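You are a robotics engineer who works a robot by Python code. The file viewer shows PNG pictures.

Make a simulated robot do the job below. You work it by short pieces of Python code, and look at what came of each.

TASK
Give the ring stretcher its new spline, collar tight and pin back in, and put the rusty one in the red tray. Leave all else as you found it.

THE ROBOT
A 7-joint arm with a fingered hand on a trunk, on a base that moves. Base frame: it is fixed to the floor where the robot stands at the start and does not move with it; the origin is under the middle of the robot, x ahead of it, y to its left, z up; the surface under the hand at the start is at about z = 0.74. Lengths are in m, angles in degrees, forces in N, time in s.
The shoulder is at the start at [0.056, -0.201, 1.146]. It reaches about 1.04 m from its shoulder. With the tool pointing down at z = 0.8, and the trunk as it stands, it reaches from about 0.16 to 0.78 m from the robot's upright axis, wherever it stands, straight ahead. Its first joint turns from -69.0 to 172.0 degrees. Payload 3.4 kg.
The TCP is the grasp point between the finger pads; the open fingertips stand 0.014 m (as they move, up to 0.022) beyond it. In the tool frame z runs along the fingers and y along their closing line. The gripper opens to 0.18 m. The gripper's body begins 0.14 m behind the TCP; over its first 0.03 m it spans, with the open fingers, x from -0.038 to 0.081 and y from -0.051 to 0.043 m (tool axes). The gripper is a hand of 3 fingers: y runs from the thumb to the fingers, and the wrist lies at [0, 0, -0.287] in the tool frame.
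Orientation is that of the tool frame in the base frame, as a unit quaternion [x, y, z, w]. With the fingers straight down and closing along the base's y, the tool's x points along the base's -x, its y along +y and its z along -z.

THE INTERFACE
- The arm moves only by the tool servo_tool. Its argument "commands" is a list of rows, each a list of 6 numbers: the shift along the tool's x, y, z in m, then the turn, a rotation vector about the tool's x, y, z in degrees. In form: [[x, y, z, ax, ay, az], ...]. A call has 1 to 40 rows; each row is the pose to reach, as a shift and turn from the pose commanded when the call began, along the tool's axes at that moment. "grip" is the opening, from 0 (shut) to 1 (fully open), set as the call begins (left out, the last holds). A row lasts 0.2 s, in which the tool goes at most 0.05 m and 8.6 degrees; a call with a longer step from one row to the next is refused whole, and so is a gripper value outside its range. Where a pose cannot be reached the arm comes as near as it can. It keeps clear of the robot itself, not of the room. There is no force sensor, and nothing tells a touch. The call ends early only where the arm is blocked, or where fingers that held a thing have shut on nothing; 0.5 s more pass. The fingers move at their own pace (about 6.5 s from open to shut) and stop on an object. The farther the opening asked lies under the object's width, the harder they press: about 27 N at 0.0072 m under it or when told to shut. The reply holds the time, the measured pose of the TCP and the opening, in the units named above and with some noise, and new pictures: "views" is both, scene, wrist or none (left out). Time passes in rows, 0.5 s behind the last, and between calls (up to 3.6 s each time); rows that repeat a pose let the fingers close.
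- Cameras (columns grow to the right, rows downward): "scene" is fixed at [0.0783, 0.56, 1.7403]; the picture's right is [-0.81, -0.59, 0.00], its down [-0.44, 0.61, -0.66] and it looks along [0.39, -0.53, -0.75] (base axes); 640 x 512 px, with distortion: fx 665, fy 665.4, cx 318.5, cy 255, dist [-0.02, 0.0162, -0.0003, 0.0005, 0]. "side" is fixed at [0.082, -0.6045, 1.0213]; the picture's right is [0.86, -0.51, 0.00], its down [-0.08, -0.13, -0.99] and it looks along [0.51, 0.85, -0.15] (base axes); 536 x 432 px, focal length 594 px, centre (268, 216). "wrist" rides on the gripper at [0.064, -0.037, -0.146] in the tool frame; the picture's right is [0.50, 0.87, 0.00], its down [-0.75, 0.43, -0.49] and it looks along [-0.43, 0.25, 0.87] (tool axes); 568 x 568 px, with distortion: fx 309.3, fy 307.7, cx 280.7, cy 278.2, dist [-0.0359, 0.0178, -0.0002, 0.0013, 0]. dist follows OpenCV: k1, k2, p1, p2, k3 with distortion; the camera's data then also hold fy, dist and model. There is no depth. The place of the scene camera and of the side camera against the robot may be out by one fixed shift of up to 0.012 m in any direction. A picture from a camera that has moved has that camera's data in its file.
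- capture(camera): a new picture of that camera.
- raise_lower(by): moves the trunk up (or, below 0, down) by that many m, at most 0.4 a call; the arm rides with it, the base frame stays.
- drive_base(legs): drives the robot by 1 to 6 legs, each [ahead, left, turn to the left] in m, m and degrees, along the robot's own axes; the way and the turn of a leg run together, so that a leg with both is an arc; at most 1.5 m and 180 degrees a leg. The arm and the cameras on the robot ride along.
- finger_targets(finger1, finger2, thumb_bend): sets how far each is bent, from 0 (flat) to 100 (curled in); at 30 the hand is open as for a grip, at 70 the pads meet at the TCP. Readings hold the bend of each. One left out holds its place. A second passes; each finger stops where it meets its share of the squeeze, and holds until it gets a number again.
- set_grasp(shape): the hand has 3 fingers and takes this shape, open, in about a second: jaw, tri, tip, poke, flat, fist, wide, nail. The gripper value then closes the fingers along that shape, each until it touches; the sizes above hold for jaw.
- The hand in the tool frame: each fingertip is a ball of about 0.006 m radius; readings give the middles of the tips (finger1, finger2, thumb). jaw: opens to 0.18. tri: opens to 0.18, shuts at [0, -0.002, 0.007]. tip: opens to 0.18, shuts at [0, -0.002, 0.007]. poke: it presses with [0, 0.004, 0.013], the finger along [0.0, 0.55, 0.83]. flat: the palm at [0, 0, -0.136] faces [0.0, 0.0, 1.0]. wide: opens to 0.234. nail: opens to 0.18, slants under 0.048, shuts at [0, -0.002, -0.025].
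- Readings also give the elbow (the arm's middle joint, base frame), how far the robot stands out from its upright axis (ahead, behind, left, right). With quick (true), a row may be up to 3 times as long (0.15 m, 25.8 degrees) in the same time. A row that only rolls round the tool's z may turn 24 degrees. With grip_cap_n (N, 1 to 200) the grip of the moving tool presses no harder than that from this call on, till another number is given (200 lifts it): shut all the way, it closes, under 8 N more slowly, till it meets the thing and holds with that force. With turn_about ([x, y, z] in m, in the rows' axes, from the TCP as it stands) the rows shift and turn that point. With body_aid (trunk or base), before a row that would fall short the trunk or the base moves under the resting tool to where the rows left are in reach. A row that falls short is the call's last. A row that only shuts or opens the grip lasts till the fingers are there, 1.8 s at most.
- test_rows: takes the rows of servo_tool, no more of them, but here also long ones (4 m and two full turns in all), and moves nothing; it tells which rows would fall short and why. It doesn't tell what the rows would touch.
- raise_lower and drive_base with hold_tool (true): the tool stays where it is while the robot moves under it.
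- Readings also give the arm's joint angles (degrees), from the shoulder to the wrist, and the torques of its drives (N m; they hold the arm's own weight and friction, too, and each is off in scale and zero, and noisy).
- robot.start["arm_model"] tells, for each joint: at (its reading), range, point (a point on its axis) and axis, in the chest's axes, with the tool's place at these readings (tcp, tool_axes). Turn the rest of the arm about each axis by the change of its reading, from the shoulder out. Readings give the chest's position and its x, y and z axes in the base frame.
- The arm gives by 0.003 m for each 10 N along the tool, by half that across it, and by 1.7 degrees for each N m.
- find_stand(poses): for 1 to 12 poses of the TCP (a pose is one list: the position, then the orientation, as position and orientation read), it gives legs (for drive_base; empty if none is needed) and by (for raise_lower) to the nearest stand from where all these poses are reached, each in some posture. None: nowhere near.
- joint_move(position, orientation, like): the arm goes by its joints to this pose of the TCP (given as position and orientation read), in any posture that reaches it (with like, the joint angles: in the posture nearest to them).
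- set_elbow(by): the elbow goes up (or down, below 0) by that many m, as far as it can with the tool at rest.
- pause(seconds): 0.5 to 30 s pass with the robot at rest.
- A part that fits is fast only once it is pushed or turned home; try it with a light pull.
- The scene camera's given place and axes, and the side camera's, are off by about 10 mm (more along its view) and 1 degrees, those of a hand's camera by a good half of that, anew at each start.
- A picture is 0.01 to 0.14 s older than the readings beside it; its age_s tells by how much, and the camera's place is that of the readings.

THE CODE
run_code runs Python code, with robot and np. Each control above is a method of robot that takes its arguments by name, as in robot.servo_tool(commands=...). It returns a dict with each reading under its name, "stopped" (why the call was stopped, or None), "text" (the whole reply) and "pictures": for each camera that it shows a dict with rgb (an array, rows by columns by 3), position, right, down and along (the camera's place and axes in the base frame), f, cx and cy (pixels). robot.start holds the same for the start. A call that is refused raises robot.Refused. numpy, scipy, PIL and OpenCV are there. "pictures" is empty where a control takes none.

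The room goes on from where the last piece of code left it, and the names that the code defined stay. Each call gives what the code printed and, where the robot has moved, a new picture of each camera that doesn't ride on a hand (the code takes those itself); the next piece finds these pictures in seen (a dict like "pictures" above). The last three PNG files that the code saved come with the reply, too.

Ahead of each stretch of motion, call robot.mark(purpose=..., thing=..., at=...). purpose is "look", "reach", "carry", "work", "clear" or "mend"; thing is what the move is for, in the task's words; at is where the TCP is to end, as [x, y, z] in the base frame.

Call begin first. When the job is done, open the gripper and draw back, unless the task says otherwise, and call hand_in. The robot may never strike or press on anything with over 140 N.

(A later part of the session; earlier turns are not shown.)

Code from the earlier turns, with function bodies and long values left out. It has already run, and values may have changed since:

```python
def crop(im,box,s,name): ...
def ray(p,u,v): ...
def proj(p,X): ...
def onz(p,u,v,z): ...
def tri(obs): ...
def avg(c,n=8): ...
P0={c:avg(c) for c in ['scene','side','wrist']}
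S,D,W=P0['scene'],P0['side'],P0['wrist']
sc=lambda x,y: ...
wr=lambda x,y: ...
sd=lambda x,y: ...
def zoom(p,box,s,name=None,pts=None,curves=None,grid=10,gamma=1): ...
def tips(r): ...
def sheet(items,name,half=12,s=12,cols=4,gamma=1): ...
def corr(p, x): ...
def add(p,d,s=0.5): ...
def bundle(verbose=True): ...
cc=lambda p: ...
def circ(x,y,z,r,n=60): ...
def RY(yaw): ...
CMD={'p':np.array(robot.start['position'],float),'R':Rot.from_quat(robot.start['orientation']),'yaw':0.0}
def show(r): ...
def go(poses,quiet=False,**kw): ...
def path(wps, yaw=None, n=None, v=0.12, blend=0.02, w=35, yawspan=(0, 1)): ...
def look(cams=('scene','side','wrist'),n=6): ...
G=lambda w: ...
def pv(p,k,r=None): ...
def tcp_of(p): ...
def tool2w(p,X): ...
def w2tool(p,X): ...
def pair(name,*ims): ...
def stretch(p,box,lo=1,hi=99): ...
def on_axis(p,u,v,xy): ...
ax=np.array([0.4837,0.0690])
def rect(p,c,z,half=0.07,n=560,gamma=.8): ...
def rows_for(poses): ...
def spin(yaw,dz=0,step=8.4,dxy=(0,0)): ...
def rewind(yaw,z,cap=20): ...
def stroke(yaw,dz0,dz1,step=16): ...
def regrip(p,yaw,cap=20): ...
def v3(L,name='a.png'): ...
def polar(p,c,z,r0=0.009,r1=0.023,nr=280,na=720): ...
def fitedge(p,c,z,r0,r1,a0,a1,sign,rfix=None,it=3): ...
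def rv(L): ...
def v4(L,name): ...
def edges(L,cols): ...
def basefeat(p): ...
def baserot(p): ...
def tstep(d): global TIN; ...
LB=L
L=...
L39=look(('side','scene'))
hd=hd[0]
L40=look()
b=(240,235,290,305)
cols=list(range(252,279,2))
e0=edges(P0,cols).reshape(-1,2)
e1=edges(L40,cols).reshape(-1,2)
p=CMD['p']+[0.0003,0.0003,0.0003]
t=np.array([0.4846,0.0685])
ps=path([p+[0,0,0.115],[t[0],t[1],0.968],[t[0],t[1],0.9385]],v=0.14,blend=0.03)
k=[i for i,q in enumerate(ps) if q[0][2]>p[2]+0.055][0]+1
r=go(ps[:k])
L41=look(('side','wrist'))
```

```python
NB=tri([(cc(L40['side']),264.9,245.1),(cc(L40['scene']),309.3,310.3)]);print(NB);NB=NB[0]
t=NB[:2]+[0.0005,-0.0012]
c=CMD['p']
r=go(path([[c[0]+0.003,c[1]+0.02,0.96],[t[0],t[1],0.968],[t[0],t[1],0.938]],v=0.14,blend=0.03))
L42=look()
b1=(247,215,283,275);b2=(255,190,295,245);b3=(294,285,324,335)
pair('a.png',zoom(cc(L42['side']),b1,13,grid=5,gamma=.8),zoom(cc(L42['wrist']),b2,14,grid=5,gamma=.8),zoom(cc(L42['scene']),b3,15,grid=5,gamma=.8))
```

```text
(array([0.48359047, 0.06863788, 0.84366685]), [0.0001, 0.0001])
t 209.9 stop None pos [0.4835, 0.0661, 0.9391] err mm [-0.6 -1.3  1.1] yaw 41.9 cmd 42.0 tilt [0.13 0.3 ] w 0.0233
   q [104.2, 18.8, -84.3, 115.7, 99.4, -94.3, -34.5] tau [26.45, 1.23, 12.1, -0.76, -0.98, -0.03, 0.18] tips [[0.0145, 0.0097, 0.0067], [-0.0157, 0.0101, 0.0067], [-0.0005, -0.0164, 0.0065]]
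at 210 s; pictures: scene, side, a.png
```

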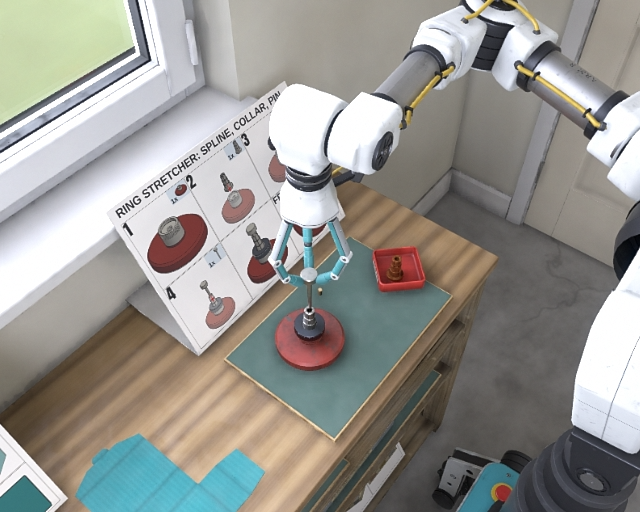

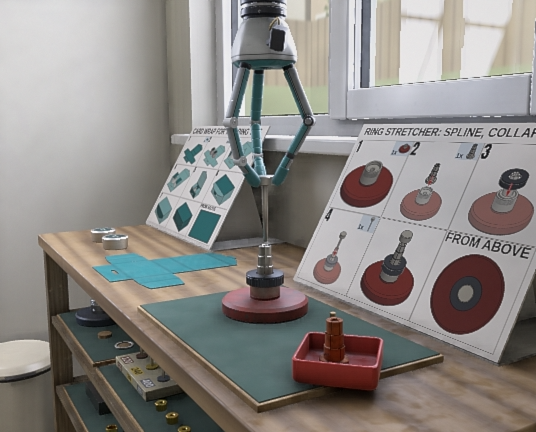

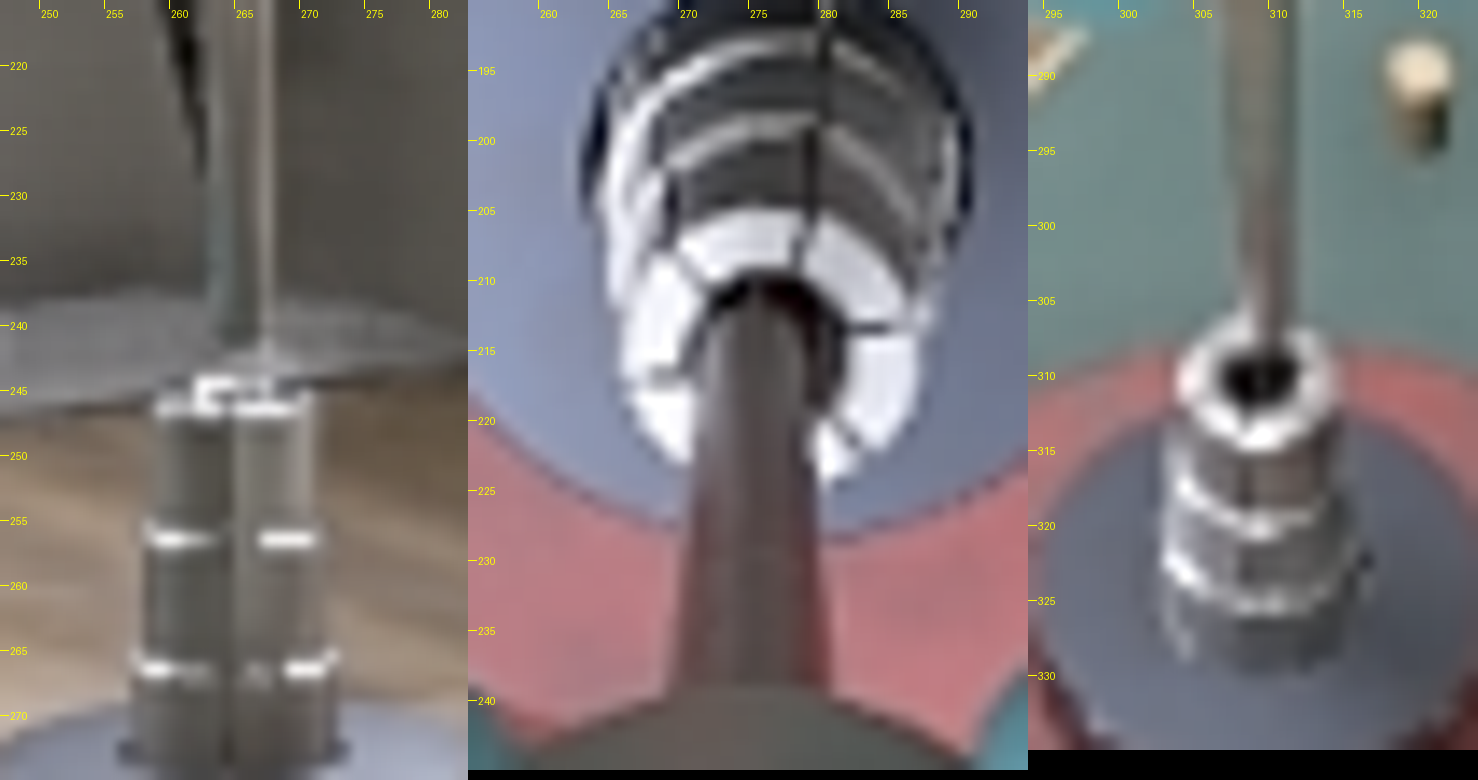

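```python
r=go(path([CMD['p']+[0,0.0019,-0.003]],n=3))
L43=look()
pair('a.png',zoom(cc(L43['side']),b1,13,grid=5,gamma=.8),zoom(cc(L43['wrist']),b2,14,grid=5,gamma=.8),zoom(cc(L43['scene']),b3,15,grid=5,gamma=.8))
```

```text
t 211.0 stop None pos [0.4828, 0.069, 0.9355] err mm [-1.3 -0.3  0.5] yaw 41.9 cmd 42.0 tilt [0.13 0.3 ] w 0.024
   q [104.0, 18.5, -84.4, 115.7, 99.1, -94.1, -34.2] tau [26.17, 0.31, 12.31, -0.83, -0.81, 0.01, 0.15] tips [[0.015, 0.0084, 0.0068], [-0.0163, 0.0089, 0.0057], [-0.0005, -0.0164, 0.0065]]
at 211 s; pictures: scene, side, a.png
```

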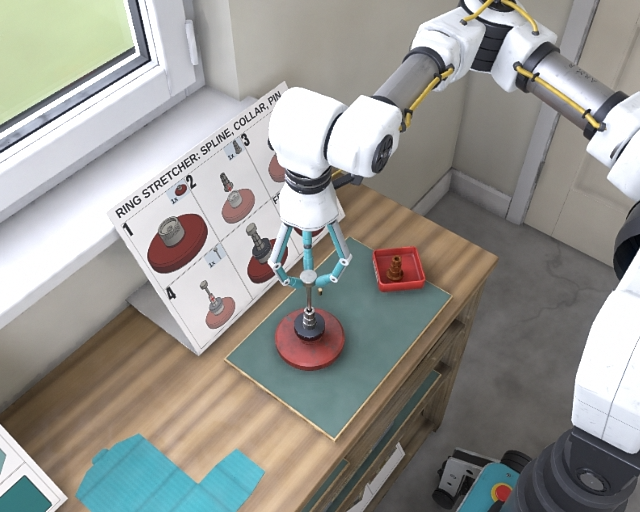

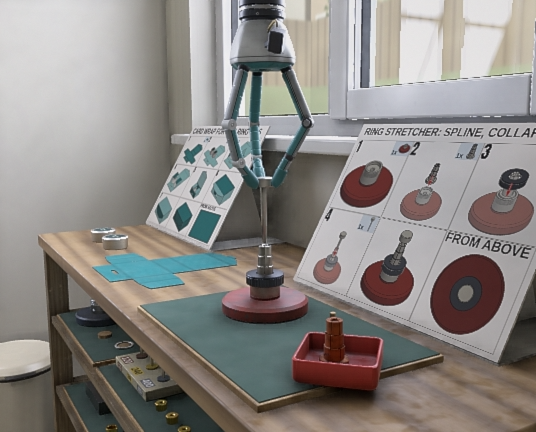

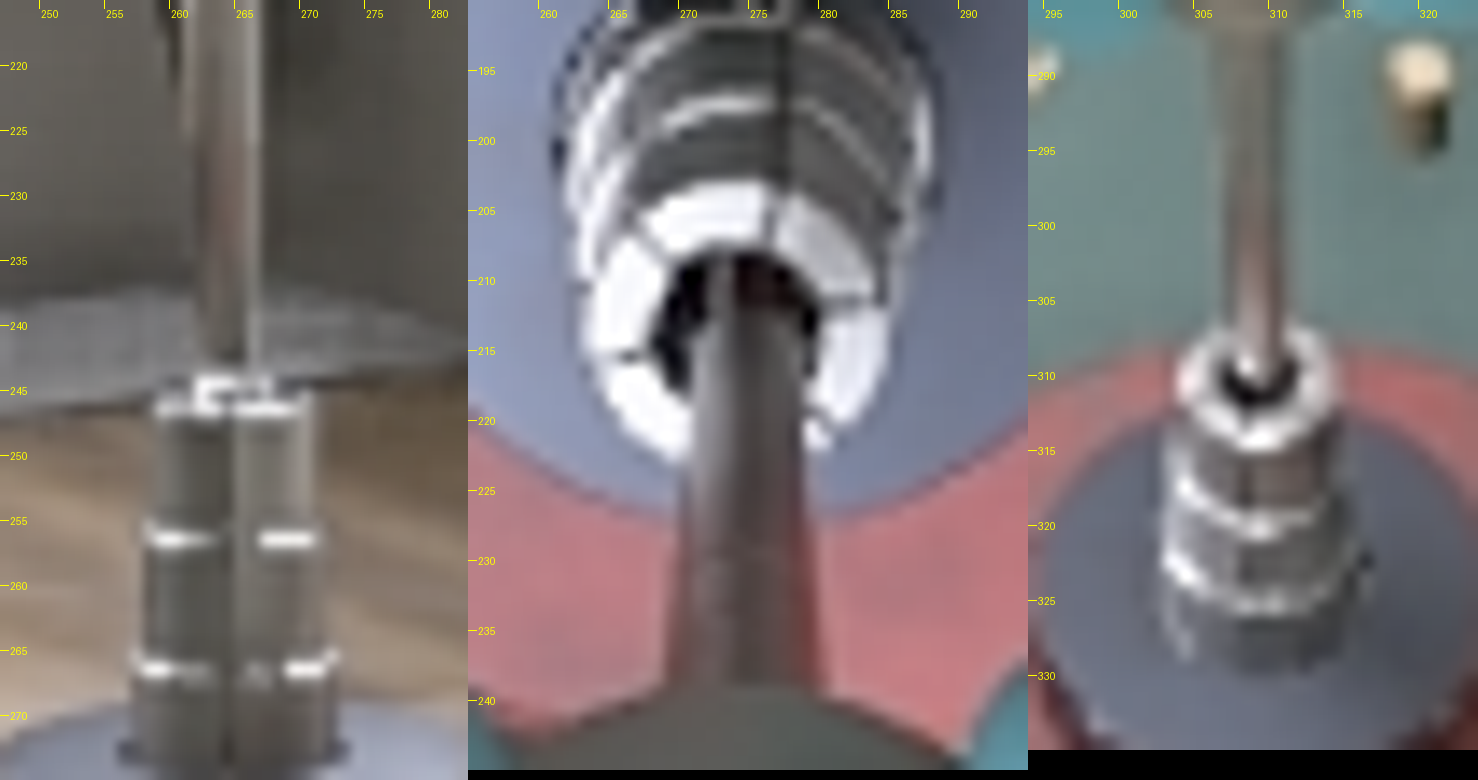

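```python
c=CMD['p'].copy()
r=go(path([c+[0.0005,-0.0001,-0.003],c+[0.0008,-0.0002,-0.052]],n=11,blend=0.002))
if r['position'][2]-CMD['p'][2]<0.003 and r['joint torques'][0]>25:
    r=go(path([c+[0.0008,-0.0002,-0.0708]],n=6))
L44=look()
b=(240,215,290,305)
pair('a.png',zoom(cc(D),b,9,gamma=.7,grid=5),zoom(cc(L44['side']),b,9,gamma=.7,grid=5),zoom(cc(L44['wrist']),(225,185,325,305),6.5))
```

```text
t 214.1 stop None pos [0.4828, 0.0705, 0.8847] err mm [-2.1  1.4  1.7] yaw 41.9 cmd 42.0 tilt [0.13 0.3 ] w 0.0242
   q [99.6, 18.6, -88.1, 116.6, 93.1, -91.3, -33.9] tau [26.8, -0.32, 12.79, -0.43, -0.89, 0.22, 0.14] tips [[0.015, 0.0084, 0.0068], [-0.0163, 0.0089, 0.0057], [0.0004, -0.0165, 0.0069]]
t 215.7 stop None pos [0.4837, 0.0703, 0.8662] err mm [-1.2  1.2  2. ] yaw 41.9 cmd 42.0 tilt [0.21 0.08] w 0.0235
   q [98.7, 18.4, -90.2, 116.6, 91.2, -89.7, -33.8] tau [25.92, -0.44, 13.32, 0.44, -0.92, 0.84, 0.16] tips [[0.015, 0.0084, 0.0068], [-0.0165, 0.0077, 0.0062], [0.0004, -0.0165, 0.0069]]
at 216 s; pictures: scene, side, a.png
```

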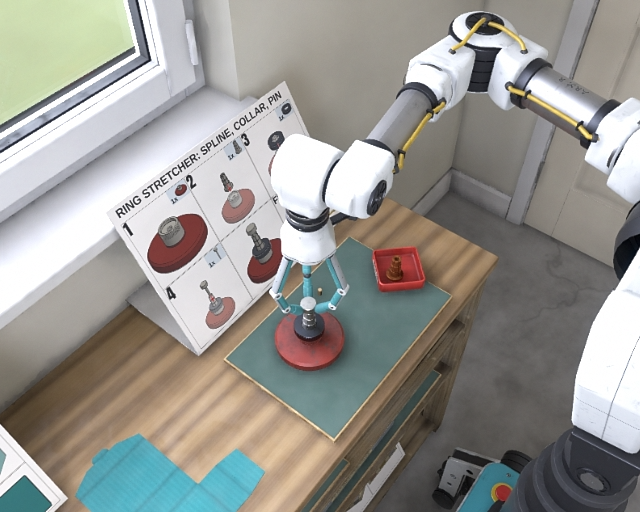

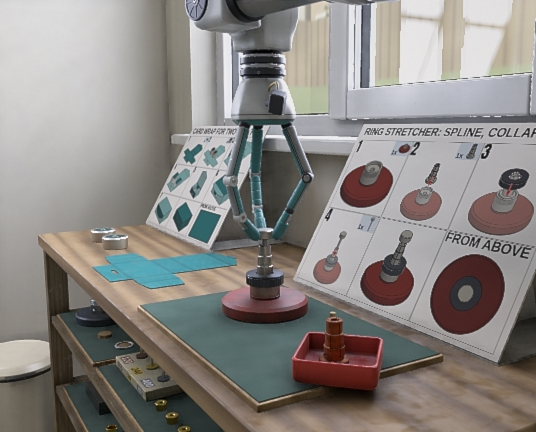

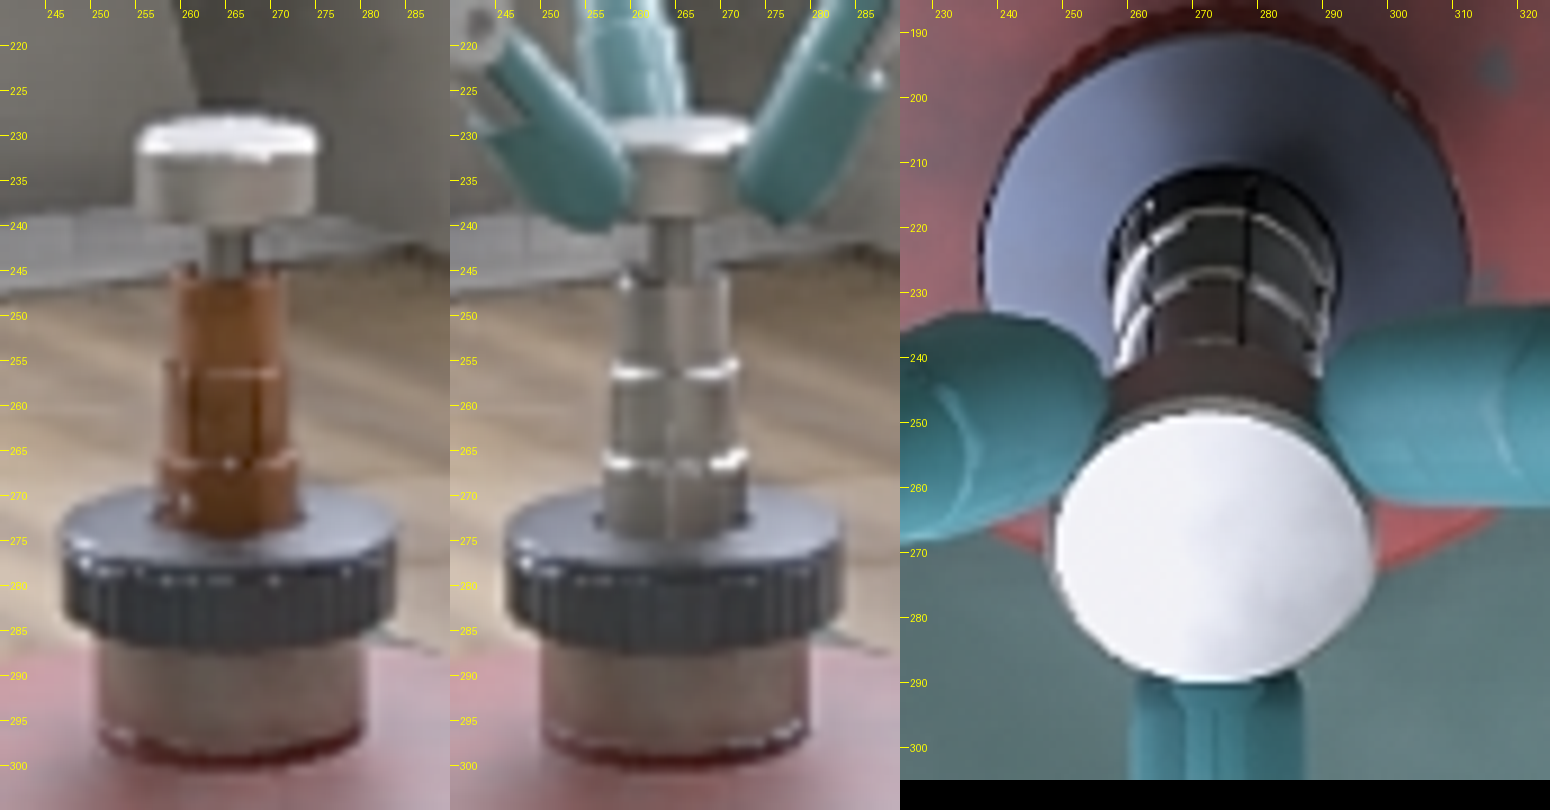

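```python
robot.mark(purpose='work',thing='pin',at=[float(ax[0]),float(ax[1]),0.865])
r=go(path([CMD['p']+[0,-0.0004,-0.0015]],n=2))
c=CMD['p'].copy()
robot.mark(purpose='clear',thing='pin',at=[float(c[0]),float(c[1]),0.98])
r=go([(c+[0,0,0.001],42)]*2,grip=G(0.04),quiet=True)
assert r['grip_width']>0.033
r=go(path([[c[0],c[1],0.98]],v=0.09),grip=G(0.09))
L45=look()
b=(215,215,315,330)
pair('a.png',zoom(cc(D),b,7,gamma=.7),zoom(cc(L45['side']),b,7,gamma=.7))
b=(180,225,460,450)
pair('b.png',zoom(cc(S),b,3,grid=20),zoom(cc(L45['scene']),b,3,grid=20))
zoom(cc(L45['wrist']),(0,0,568,568),1.6,'c.png',grid=0)
print(baserot(L45['wrist']))
```

```text
t 216.2 stop None pos [0.4837, 0.0702, 0.8658] err mm [-1.2  1.5  3.1] yaw 41.9 cmd 42.0 tilt [0.07 0.15] w 0.0235
   q [98.6, 18.5, -90.3, 116.6, 91.2, -89.6, -33.8] tau [25.83, 0.01, 12.51, 0.17, -0.93, 0.81, -0.03] tips [[0.015, 0.0084, 0.0068], [-0.0165, 0.0077, 0.0062], [0.0004, -0.0165, 0.0069]]
t 219.9 stop None pos [0.4831, 0.0715, 0.9812] err mm [-1.8  2.8  1.2] yaw 41.9 cmd 42.0 tilt [0.17 0.19] w 0.0897
   q [107.5, 17.8, -81.2, 113.2, 103.8, -96.9, -34.9] tau [27.14, 0.3, 12.12, -2.04, -0.69, -0.12, 0.11] tips [[0.0439, 0.0265, 0.0065], [-0.0448, 0.0249, 0.0075], [-0.0001, -0.051, 0.0071]]
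(np.float64(0.0), np.float64(0.66))
at 220 s; pictures: scene, side, a.png, b.png, c.png
```

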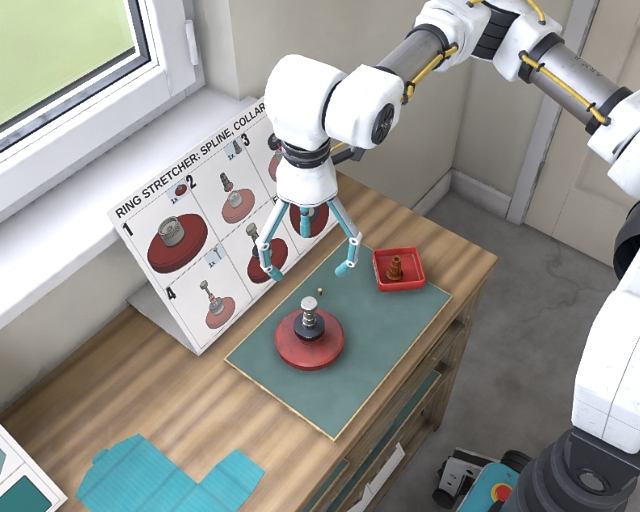

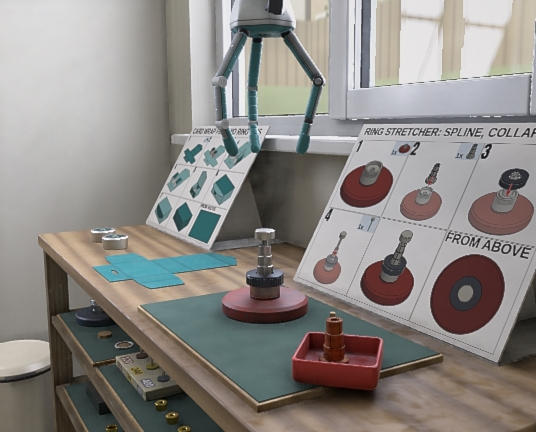

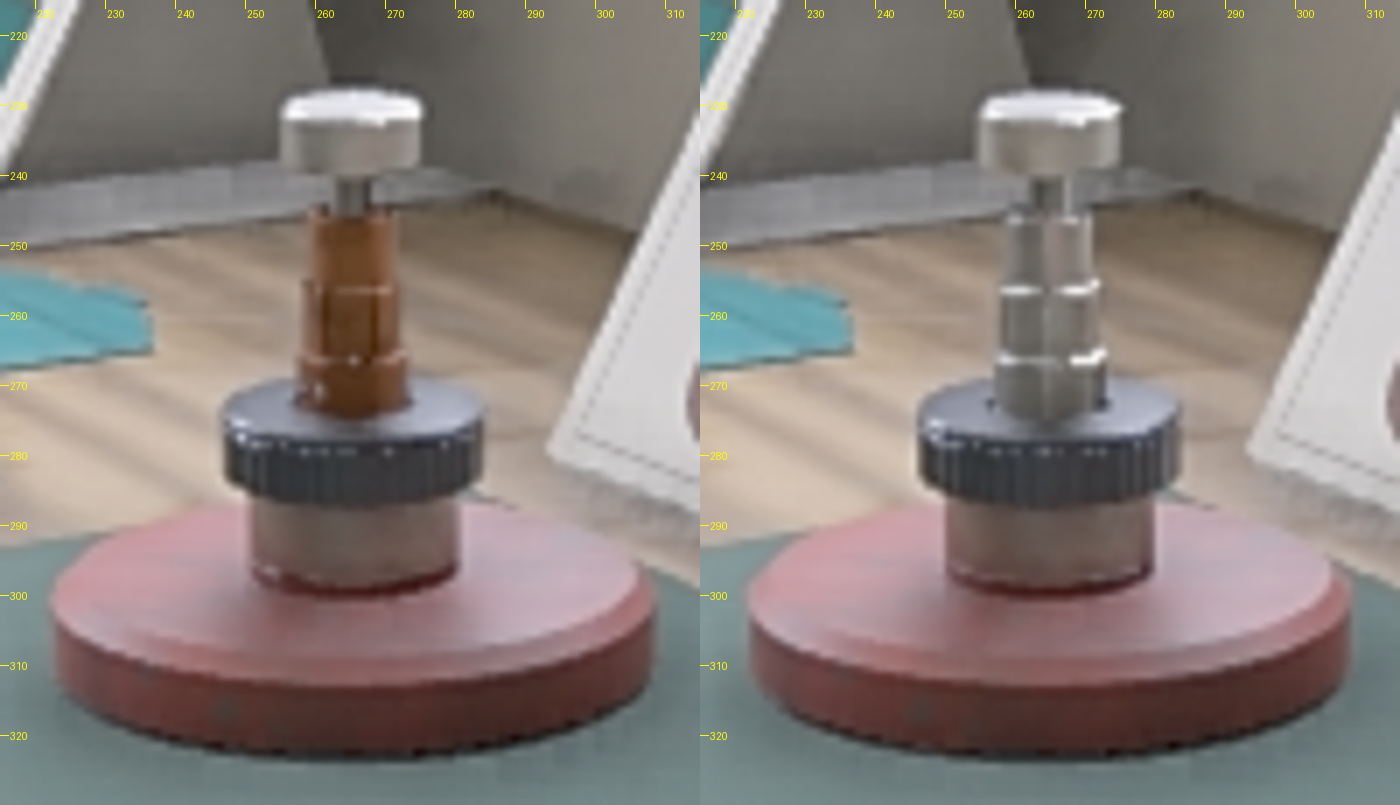

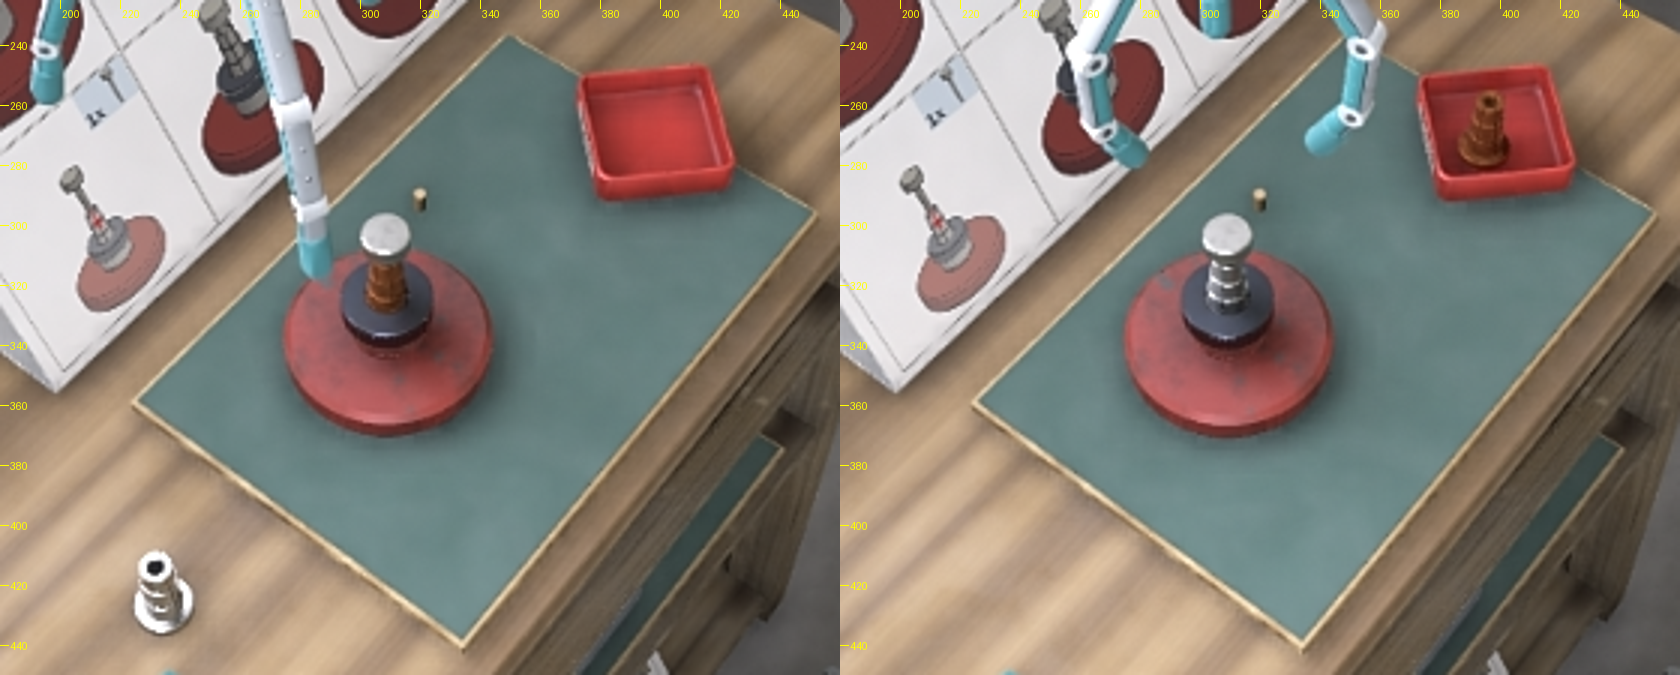

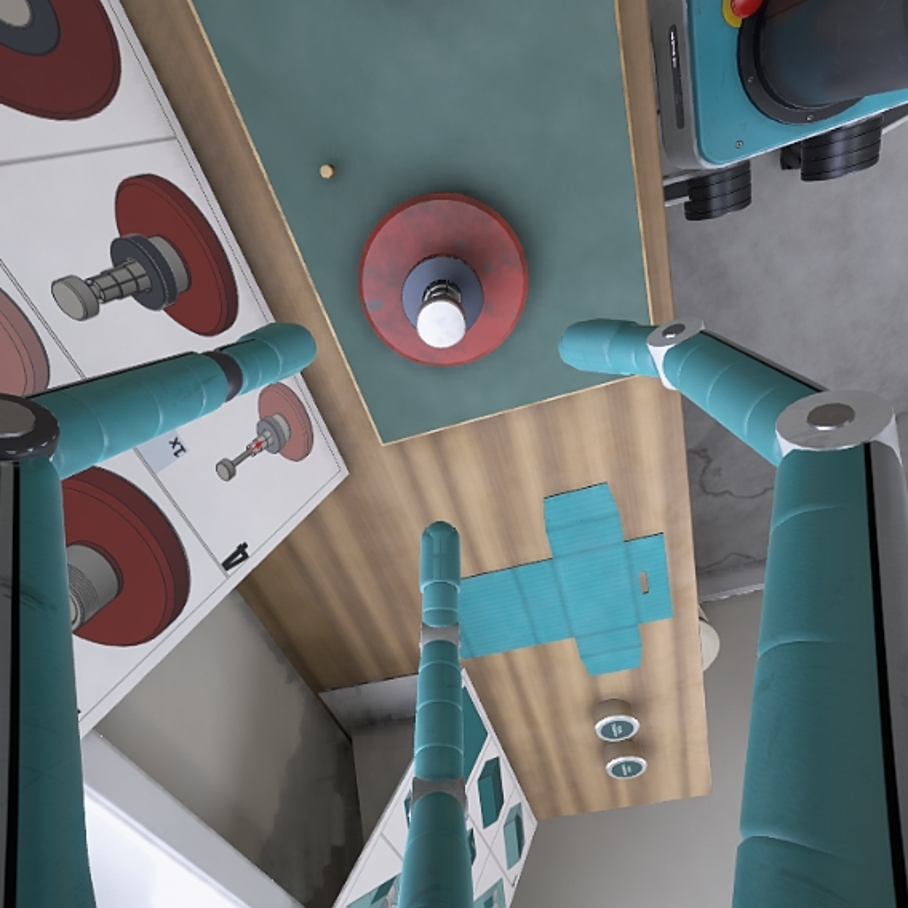

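Request:
hand_in()

```text
Handed in.
```

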